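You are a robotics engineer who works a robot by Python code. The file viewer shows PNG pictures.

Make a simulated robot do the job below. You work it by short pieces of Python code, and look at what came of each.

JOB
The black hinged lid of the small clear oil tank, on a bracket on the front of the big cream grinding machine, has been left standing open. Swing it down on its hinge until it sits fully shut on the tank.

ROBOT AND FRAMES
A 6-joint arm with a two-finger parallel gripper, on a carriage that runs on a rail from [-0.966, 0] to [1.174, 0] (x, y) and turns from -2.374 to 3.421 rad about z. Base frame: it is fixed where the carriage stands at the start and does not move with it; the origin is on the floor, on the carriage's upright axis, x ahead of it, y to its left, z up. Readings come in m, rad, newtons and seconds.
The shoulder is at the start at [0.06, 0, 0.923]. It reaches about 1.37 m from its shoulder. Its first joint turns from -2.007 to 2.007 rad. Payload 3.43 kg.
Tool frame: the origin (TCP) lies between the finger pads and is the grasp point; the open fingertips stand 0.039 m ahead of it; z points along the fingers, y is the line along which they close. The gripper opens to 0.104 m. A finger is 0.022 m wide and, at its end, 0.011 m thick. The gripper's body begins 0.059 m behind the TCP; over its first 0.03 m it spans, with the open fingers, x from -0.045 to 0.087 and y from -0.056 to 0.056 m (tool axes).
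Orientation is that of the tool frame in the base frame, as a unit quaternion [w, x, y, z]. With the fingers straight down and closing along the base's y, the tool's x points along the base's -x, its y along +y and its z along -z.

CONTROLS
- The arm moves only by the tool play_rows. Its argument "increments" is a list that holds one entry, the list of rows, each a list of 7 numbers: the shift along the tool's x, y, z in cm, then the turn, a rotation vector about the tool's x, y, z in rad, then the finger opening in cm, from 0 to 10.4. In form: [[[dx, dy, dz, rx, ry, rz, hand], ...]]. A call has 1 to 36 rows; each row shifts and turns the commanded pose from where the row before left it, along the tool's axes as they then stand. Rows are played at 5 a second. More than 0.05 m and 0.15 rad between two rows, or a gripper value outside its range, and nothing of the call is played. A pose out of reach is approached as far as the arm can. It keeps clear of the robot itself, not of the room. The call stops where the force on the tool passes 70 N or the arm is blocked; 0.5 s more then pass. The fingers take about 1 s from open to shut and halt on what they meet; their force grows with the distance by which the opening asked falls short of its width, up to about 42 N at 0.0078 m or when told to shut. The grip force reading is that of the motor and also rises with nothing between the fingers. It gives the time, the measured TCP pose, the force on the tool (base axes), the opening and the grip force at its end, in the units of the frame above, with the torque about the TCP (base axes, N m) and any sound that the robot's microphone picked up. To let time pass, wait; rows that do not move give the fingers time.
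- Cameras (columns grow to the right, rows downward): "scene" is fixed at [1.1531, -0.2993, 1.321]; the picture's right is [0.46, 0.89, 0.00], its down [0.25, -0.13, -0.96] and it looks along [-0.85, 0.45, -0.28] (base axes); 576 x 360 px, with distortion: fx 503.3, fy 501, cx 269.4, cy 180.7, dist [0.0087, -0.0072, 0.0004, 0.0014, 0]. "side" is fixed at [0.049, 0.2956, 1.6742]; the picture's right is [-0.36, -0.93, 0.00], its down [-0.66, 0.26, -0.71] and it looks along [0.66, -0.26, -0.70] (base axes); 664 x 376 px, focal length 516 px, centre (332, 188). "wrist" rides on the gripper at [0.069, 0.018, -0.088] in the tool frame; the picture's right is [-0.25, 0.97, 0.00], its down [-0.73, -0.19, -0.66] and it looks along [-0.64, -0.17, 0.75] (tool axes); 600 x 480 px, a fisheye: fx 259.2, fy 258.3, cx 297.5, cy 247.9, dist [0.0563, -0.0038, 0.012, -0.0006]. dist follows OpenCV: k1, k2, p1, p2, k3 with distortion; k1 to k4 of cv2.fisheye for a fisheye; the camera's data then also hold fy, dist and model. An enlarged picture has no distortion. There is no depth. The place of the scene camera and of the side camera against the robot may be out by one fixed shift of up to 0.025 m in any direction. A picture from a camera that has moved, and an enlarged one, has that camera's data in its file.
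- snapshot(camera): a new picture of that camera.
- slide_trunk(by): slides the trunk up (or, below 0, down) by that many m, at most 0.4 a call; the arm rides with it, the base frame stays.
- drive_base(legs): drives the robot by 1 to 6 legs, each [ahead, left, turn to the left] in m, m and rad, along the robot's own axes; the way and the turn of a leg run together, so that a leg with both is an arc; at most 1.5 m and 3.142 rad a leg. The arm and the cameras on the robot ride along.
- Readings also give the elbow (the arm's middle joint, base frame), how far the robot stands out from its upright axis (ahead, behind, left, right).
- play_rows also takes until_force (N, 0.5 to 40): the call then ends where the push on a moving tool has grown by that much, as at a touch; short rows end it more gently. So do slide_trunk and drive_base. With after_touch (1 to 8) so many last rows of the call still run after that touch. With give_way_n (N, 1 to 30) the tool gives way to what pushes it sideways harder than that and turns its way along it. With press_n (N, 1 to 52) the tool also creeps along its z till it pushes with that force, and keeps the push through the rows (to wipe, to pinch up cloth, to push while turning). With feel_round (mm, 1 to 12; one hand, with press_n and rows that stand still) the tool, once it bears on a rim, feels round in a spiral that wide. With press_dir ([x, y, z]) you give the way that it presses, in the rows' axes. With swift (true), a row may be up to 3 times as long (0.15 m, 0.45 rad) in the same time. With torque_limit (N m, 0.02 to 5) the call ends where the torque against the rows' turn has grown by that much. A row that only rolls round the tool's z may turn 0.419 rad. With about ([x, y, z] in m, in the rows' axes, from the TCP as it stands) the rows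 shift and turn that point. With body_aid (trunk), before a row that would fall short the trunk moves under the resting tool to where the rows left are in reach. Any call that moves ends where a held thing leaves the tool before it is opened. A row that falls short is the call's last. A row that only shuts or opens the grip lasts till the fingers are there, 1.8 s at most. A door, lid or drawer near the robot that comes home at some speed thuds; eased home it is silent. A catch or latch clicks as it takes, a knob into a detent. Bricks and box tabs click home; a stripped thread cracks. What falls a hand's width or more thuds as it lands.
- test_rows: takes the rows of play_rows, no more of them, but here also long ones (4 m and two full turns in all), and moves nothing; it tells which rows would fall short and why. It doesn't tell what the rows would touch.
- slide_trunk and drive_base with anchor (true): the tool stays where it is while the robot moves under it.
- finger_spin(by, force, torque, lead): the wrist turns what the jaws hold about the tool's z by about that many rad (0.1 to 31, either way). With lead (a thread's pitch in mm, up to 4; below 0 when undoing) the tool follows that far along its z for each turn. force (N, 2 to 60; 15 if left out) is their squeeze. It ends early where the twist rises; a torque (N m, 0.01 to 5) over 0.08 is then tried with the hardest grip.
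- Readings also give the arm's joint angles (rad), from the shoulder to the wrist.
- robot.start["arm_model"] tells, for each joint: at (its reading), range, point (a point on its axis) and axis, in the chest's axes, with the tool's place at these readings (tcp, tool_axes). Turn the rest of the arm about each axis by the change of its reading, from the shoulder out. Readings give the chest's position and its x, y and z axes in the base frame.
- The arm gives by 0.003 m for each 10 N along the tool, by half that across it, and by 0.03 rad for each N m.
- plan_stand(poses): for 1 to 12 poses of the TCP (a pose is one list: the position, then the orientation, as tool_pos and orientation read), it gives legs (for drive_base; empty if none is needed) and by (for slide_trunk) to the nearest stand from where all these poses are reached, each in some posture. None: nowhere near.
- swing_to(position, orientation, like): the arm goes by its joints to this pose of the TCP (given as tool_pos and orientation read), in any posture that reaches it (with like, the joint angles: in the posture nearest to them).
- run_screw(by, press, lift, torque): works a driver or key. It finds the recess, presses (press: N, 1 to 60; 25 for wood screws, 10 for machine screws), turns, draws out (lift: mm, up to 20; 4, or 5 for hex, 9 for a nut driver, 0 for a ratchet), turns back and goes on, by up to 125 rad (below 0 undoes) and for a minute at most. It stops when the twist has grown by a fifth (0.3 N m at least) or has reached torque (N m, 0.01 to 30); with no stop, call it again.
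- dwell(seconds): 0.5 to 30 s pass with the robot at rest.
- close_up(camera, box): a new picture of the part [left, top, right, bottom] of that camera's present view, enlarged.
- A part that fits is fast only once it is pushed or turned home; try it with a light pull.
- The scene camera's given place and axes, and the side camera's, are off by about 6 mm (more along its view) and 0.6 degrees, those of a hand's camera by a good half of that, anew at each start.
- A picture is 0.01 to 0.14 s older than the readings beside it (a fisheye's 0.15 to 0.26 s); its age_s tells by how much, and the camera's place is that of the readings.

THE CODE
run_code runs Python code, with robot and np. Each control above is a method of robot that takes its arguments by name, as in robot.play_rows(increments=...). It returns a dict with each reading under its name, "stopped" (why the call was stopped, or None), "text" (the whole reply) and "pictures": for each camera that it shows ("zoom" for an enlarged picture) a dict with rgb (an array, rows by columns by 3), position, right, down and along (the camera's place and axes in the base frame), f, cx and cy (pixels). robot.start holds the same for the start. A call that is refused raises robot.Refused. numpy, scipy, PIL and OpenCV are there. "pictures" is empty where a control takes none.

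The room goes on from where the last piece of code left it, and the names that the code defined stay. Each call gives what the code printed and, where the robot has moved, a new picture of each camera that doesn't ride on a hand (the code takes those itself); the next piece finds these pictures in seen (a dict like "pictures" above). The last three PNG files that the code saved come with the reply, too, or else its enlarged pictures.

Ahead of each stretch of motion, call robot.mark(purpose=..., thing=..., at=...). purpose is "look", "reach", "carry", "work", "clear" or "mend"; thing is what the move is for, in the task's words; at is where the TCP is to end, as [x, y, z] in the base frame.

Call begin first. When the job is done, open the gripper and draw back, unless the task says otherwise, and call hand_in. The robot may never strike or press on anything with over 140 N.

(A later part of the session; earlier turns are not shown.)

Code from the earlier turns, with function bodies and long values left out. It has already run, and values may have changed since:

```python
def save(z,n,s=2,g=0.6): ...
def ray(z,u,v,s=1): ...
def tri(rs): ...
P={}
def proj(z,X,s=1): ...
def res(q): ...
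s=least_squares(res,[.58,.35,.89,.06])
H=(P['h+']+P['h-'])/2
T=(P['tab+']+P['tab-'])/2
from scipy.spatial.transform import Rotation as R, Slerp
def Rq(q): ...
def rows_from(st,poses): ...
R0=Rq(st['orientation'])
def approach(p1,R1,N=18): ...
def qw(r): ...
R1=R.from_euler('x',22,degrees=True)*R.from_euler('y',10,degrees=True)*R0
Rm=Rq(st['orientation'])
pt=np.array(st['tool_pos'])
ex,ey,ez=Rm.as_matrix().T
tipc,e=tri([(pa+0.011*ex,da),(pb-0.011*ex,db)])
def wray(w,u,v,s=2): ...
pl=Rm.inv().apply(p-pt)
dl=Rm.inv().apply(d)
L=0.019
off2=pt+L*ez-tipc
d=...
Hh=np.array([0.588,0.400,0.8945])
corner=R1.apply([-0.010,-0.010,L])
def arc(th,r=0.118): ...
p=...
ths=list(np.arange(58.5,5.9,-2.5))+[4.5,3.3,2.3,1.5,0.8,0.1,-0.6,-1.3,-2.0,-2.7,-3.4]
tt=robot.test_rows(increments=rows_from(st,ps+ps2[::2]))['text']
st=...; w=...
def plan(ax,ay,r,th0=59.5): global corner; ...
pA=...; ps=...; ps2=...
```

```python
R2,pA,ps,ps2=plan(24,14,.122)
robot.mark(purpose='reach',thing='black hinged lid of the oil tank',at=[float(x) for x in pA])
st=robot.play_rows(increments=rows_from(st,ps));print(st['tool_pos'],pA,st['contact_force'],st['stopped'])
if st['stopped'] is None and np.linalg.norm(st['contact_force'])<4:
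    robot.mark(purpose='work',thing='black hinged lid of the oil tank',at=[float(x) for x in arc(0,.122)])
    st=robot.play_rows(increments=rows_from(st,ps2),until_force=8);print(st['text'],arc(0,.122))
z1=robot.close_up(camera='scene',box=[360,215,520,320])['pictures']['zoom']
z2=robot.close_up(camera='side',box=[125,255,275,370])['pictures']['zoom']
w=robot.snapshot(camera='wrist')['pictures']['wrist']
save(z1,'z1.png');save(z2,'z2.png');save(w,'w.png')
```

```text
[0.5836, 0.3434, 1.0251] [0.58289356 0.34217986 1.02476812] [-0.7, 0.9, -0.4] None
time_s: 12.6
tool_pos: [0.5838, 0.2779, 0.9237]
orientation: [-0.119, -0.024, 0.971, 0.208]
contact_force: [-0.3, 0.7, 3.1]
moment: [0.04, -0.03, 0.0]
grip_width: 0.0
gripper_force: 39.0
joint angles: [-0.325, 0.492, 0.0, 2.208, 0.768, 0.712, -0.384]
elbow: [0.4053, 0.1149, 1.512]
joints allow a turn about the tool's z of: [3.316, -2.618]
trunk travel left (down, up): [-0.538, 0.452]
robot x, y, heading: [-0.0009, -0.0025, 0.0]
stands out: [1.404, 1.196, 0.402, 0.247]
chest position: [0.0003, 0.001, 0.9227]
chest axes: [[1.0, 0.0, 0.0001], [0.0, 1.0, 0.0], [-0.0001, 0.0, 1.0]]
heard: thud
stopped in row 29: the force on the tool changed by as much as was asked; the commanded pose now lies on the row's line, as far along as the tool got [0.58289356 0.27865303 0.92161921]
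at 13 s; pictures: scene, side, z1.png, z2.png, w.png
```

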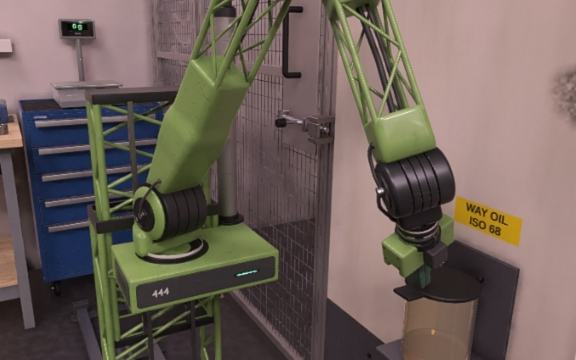

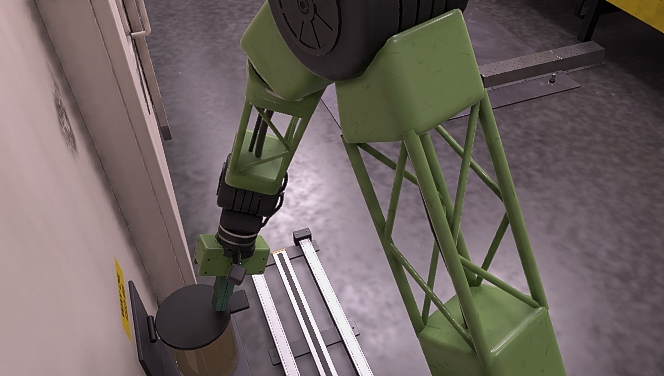

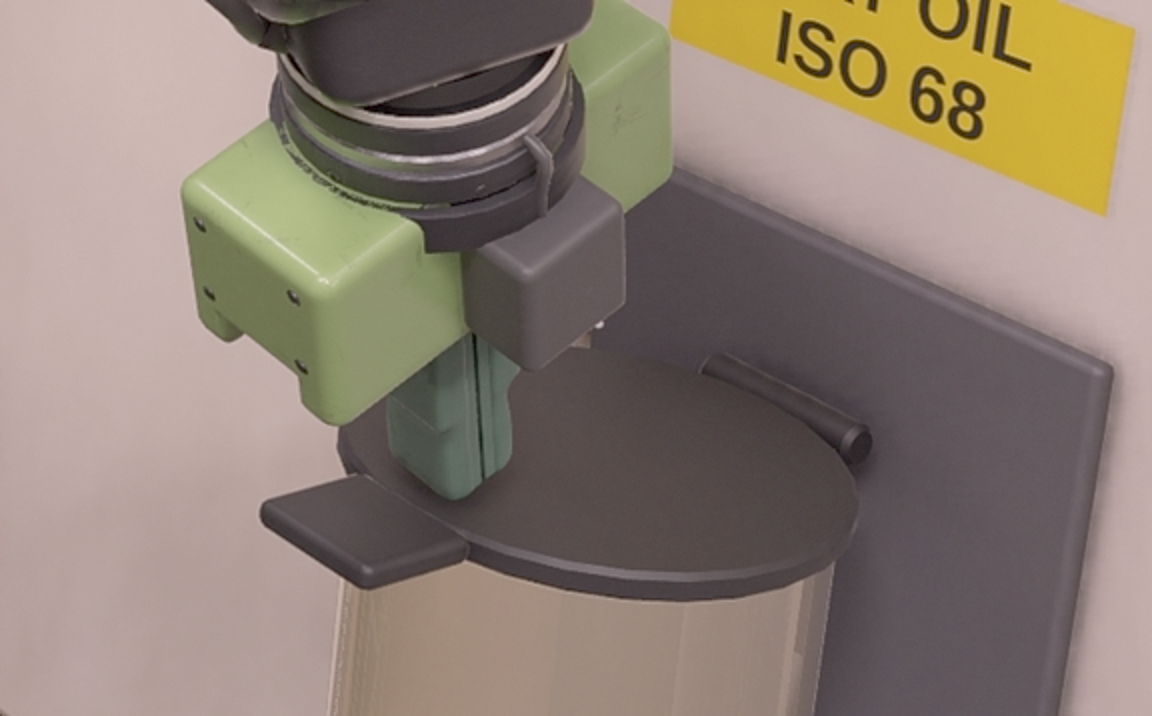

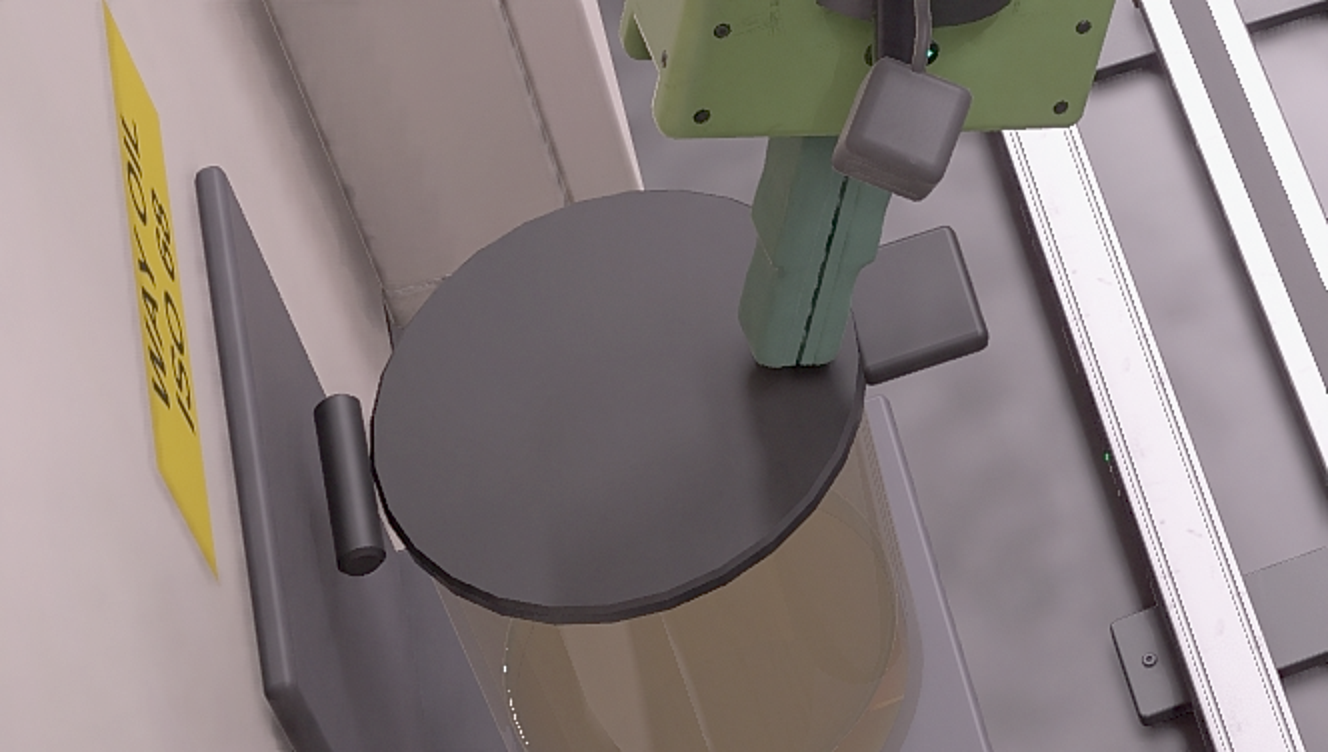

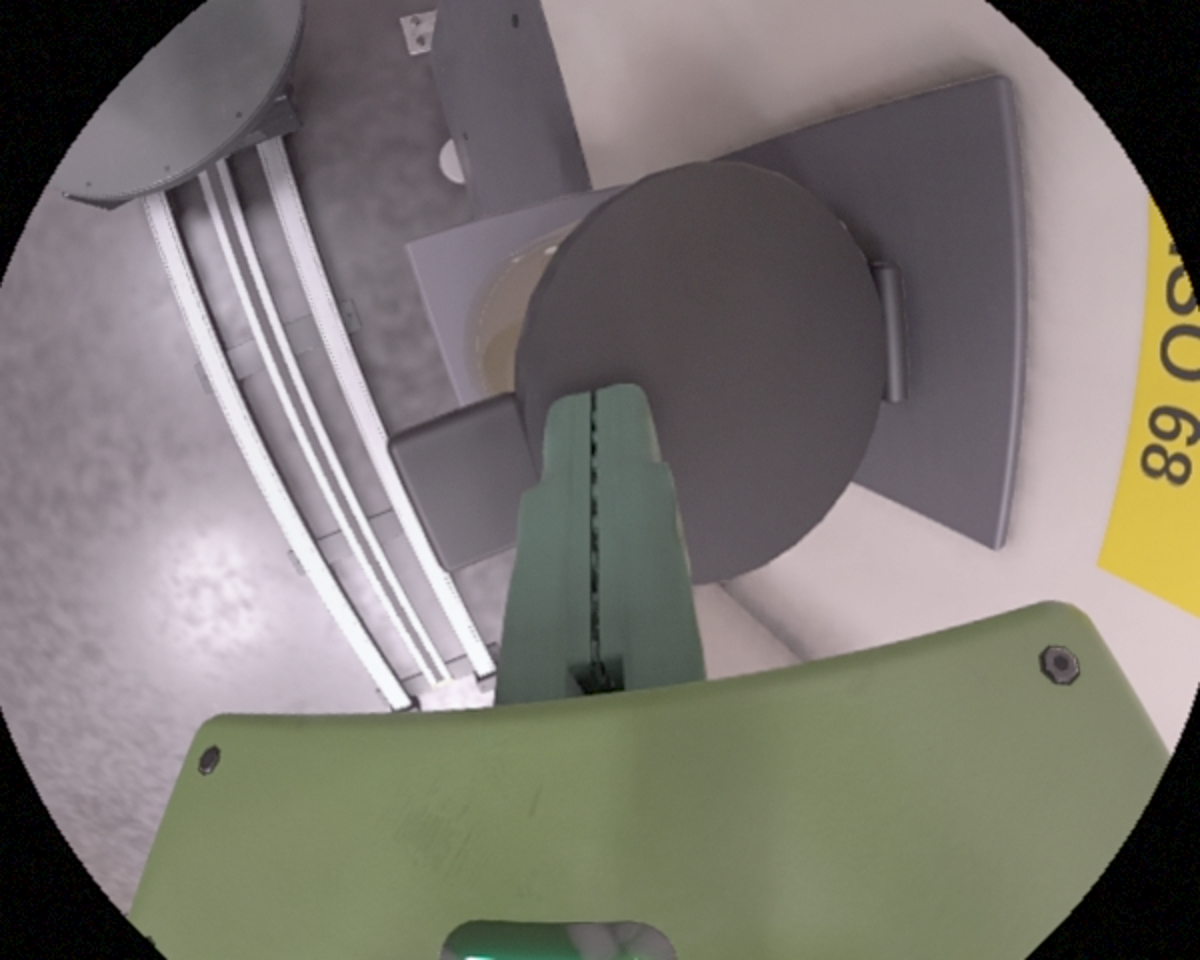

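```python
Q={}
for k,(a,b) in {'tab+':((367,574),(944,235)),'tab-':((269,512),(981,339)),'h+':((857,445),(337,408)),'h-':((713,366),(362,560))}.items():
    Q[k],e=tri([ray(z1,*a,2),ray(z2,*b,2)]);print(k,Q[k].round(4),e[0])
H2=(Q['h+']+Q['h-'])/2;T2=(Q['tab+']+Q['tab-'])/2
print(np.linalg.norm(T2-H2),np.degrees(np.arctan2(T2[2]-H2[2],H2[1]-T2[1])),H2-H)
```

```text
tab+ [0.5963 0.2535 0.8974] [-0.0002 -0.0004 -0.0001]
tab- [0.5611 0.2528 0.8975] [-0.0004 -0.0006 -0.0002]
h+ [0.6035 0.4155 0.8962] [-0.0008 -0.0011 -0.0008]
h- [0.5553 0.4149 0.8983] [-0.0008 -0.0011 -0.0007]
0.1620655645415813 0.07214411420348307 [-0.00060185 -0.00044363  0.0011247 ]
at 13 s; pictures: none, as the robot has not moved
```

```python
pc=np.array(st['tool_pos']);pe=pc+np.array([0.025,-0.14,0.15]);ps=[]
for i in range(1,11):
    u=i/10;s_=u*u*(3-2*u);p=pc+(pe-pc)*np.array([s_,s_**1.6,s_]);ps.append((p,R2,float(np.clip((i-3)/6,0,1)*10.4)))
robot.mark(purpose='clear',thing='black hinged lid of the oil tank',at=[float(x) for x in pe])
st=robot.play_rows(increments=rows_from(st,ps));print(st['text'])
z1=robot.close_up(camera='scene',box=[360,215,520,320])['pictures']['zoom']
z2=robot.close_up(camera='side',box=[125,255,275,370])['pictures']['zoom']
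w=robot.snapshot(camera='wrist')['pictures']['wrist']
save(z1,'z1.png');save(z2,'z2.png');save(w,'w.png')
```

```text
time_s: 15.0
tool_pos: [0.608, 0.1382, 1.0734]
orientation: [-0.118, -0.026, 0.971, 0.206]
contact_force: [-0.1, -0.3, 0.0]
moment: [-0.02, 0.0, -0.02]
grip_width: 0.1038
gripper_force: 0.0
joint angles: [-0.089, 0.307, 0.0, 2.08, 0.499, 1.04, -0.284]
elbow: [0.3119, 0.0234, 1.5647]
joints allow a turn about the tool's z of: [3.142, -2.618]
trunk travel left (down, up): [-0.538, 0.452]
robot x, y, heading: [-0.0009, -0.0025, 0.0]
stands out: [1.404, 1.196, 0.402, 0.247]
chest position: [0.0003, 0.001, 0.9227]
chest axes: [[1.0, 0.0, 0.0001], [0.0, 1.0, 0.0], [-0.0001, 0.0, 1.0]]
at 15 s; pictures: scene, side, z1.png, z2.png, w.png
```

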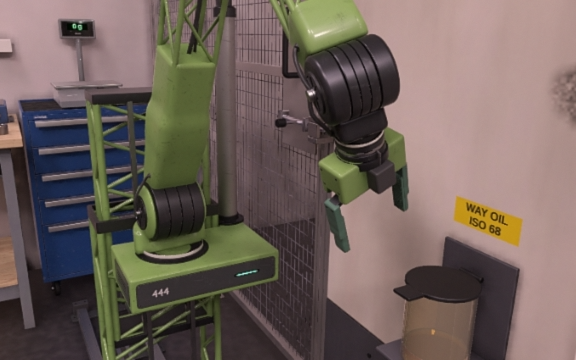

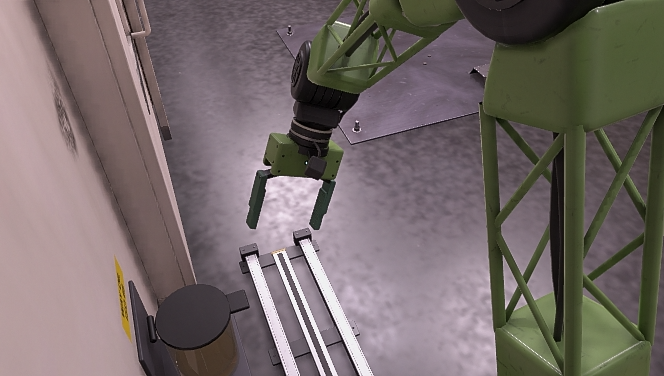

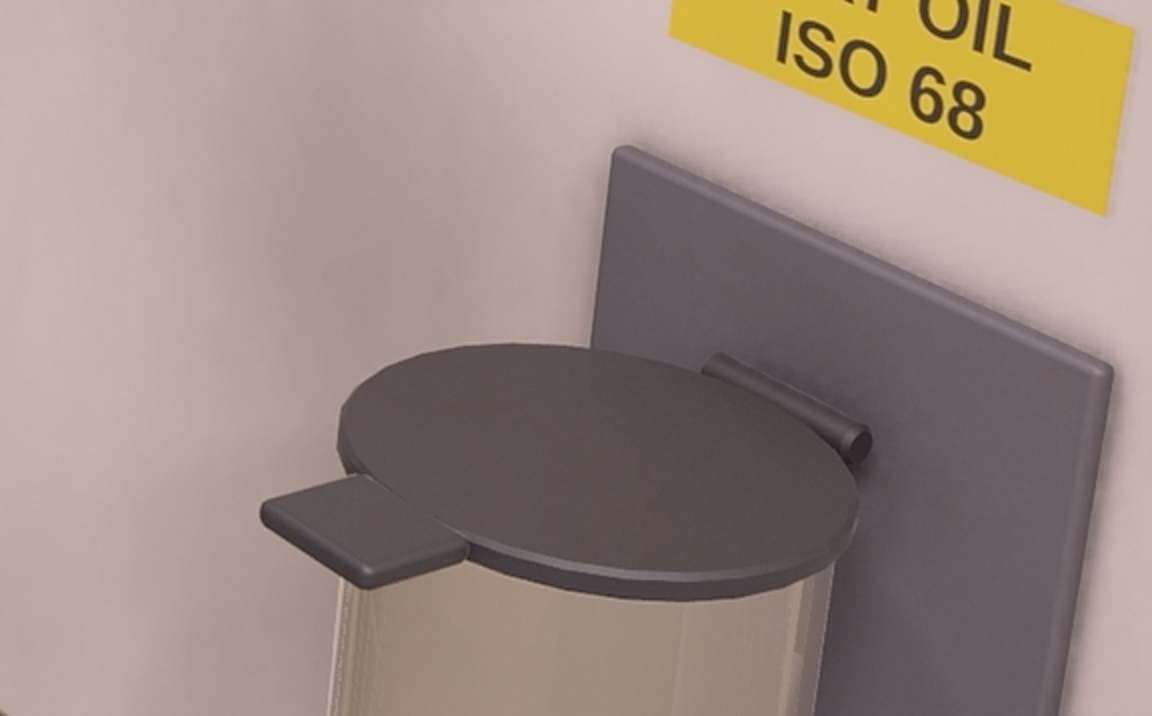

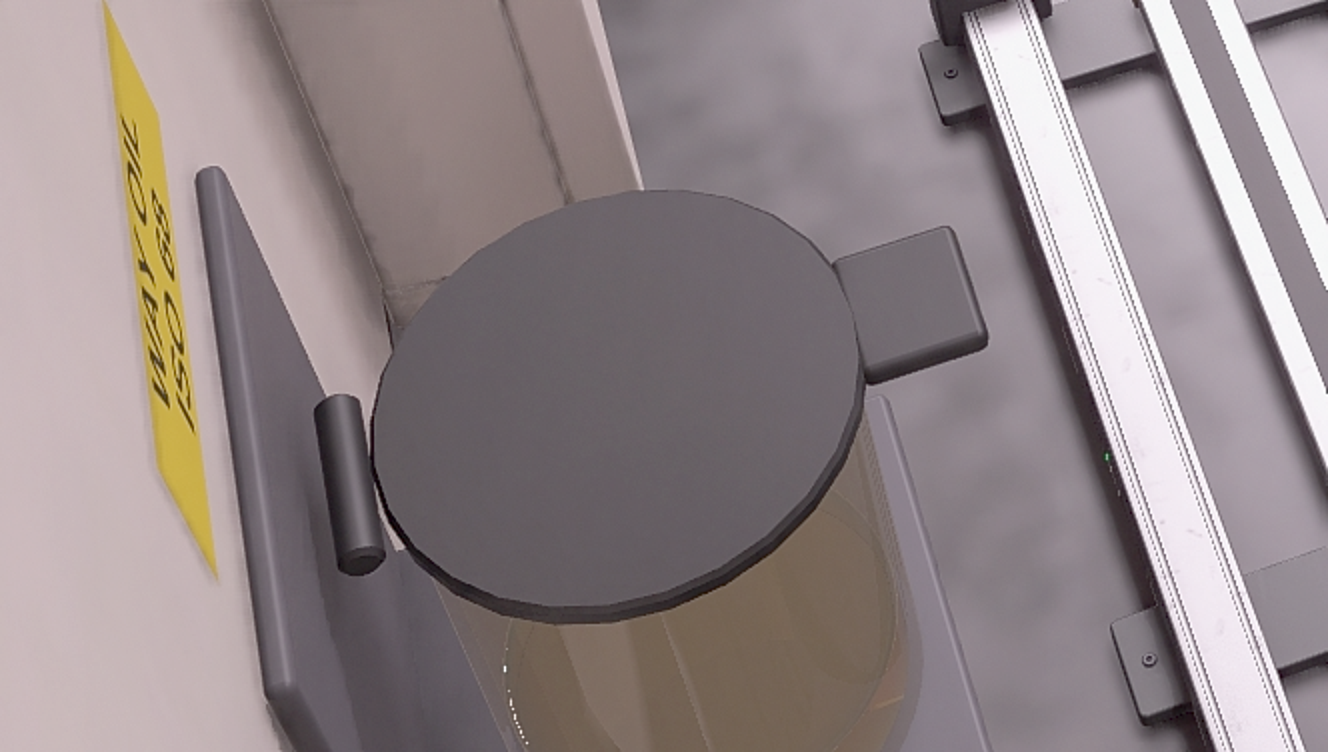

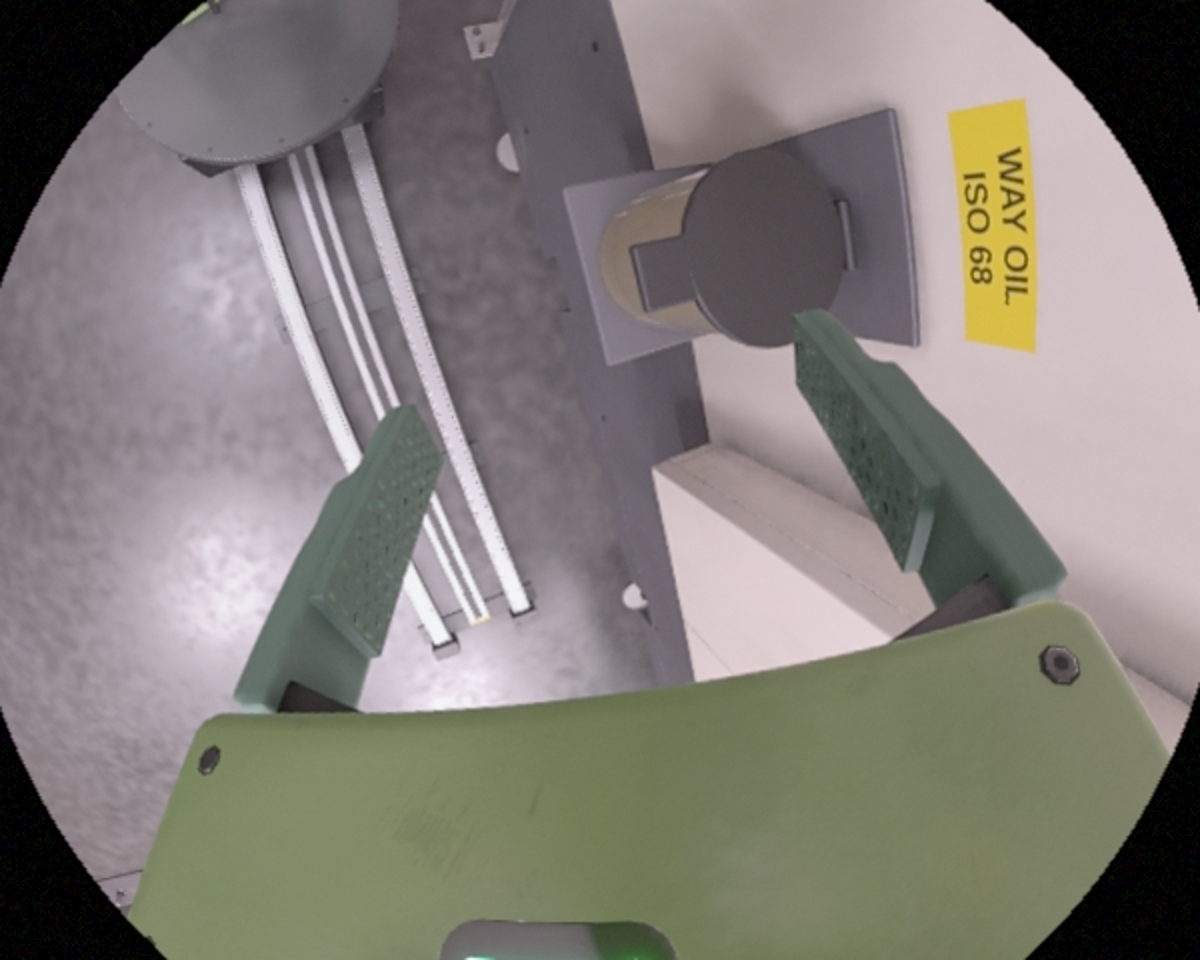

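Request:
hand_in()

```text
Handed in.
```

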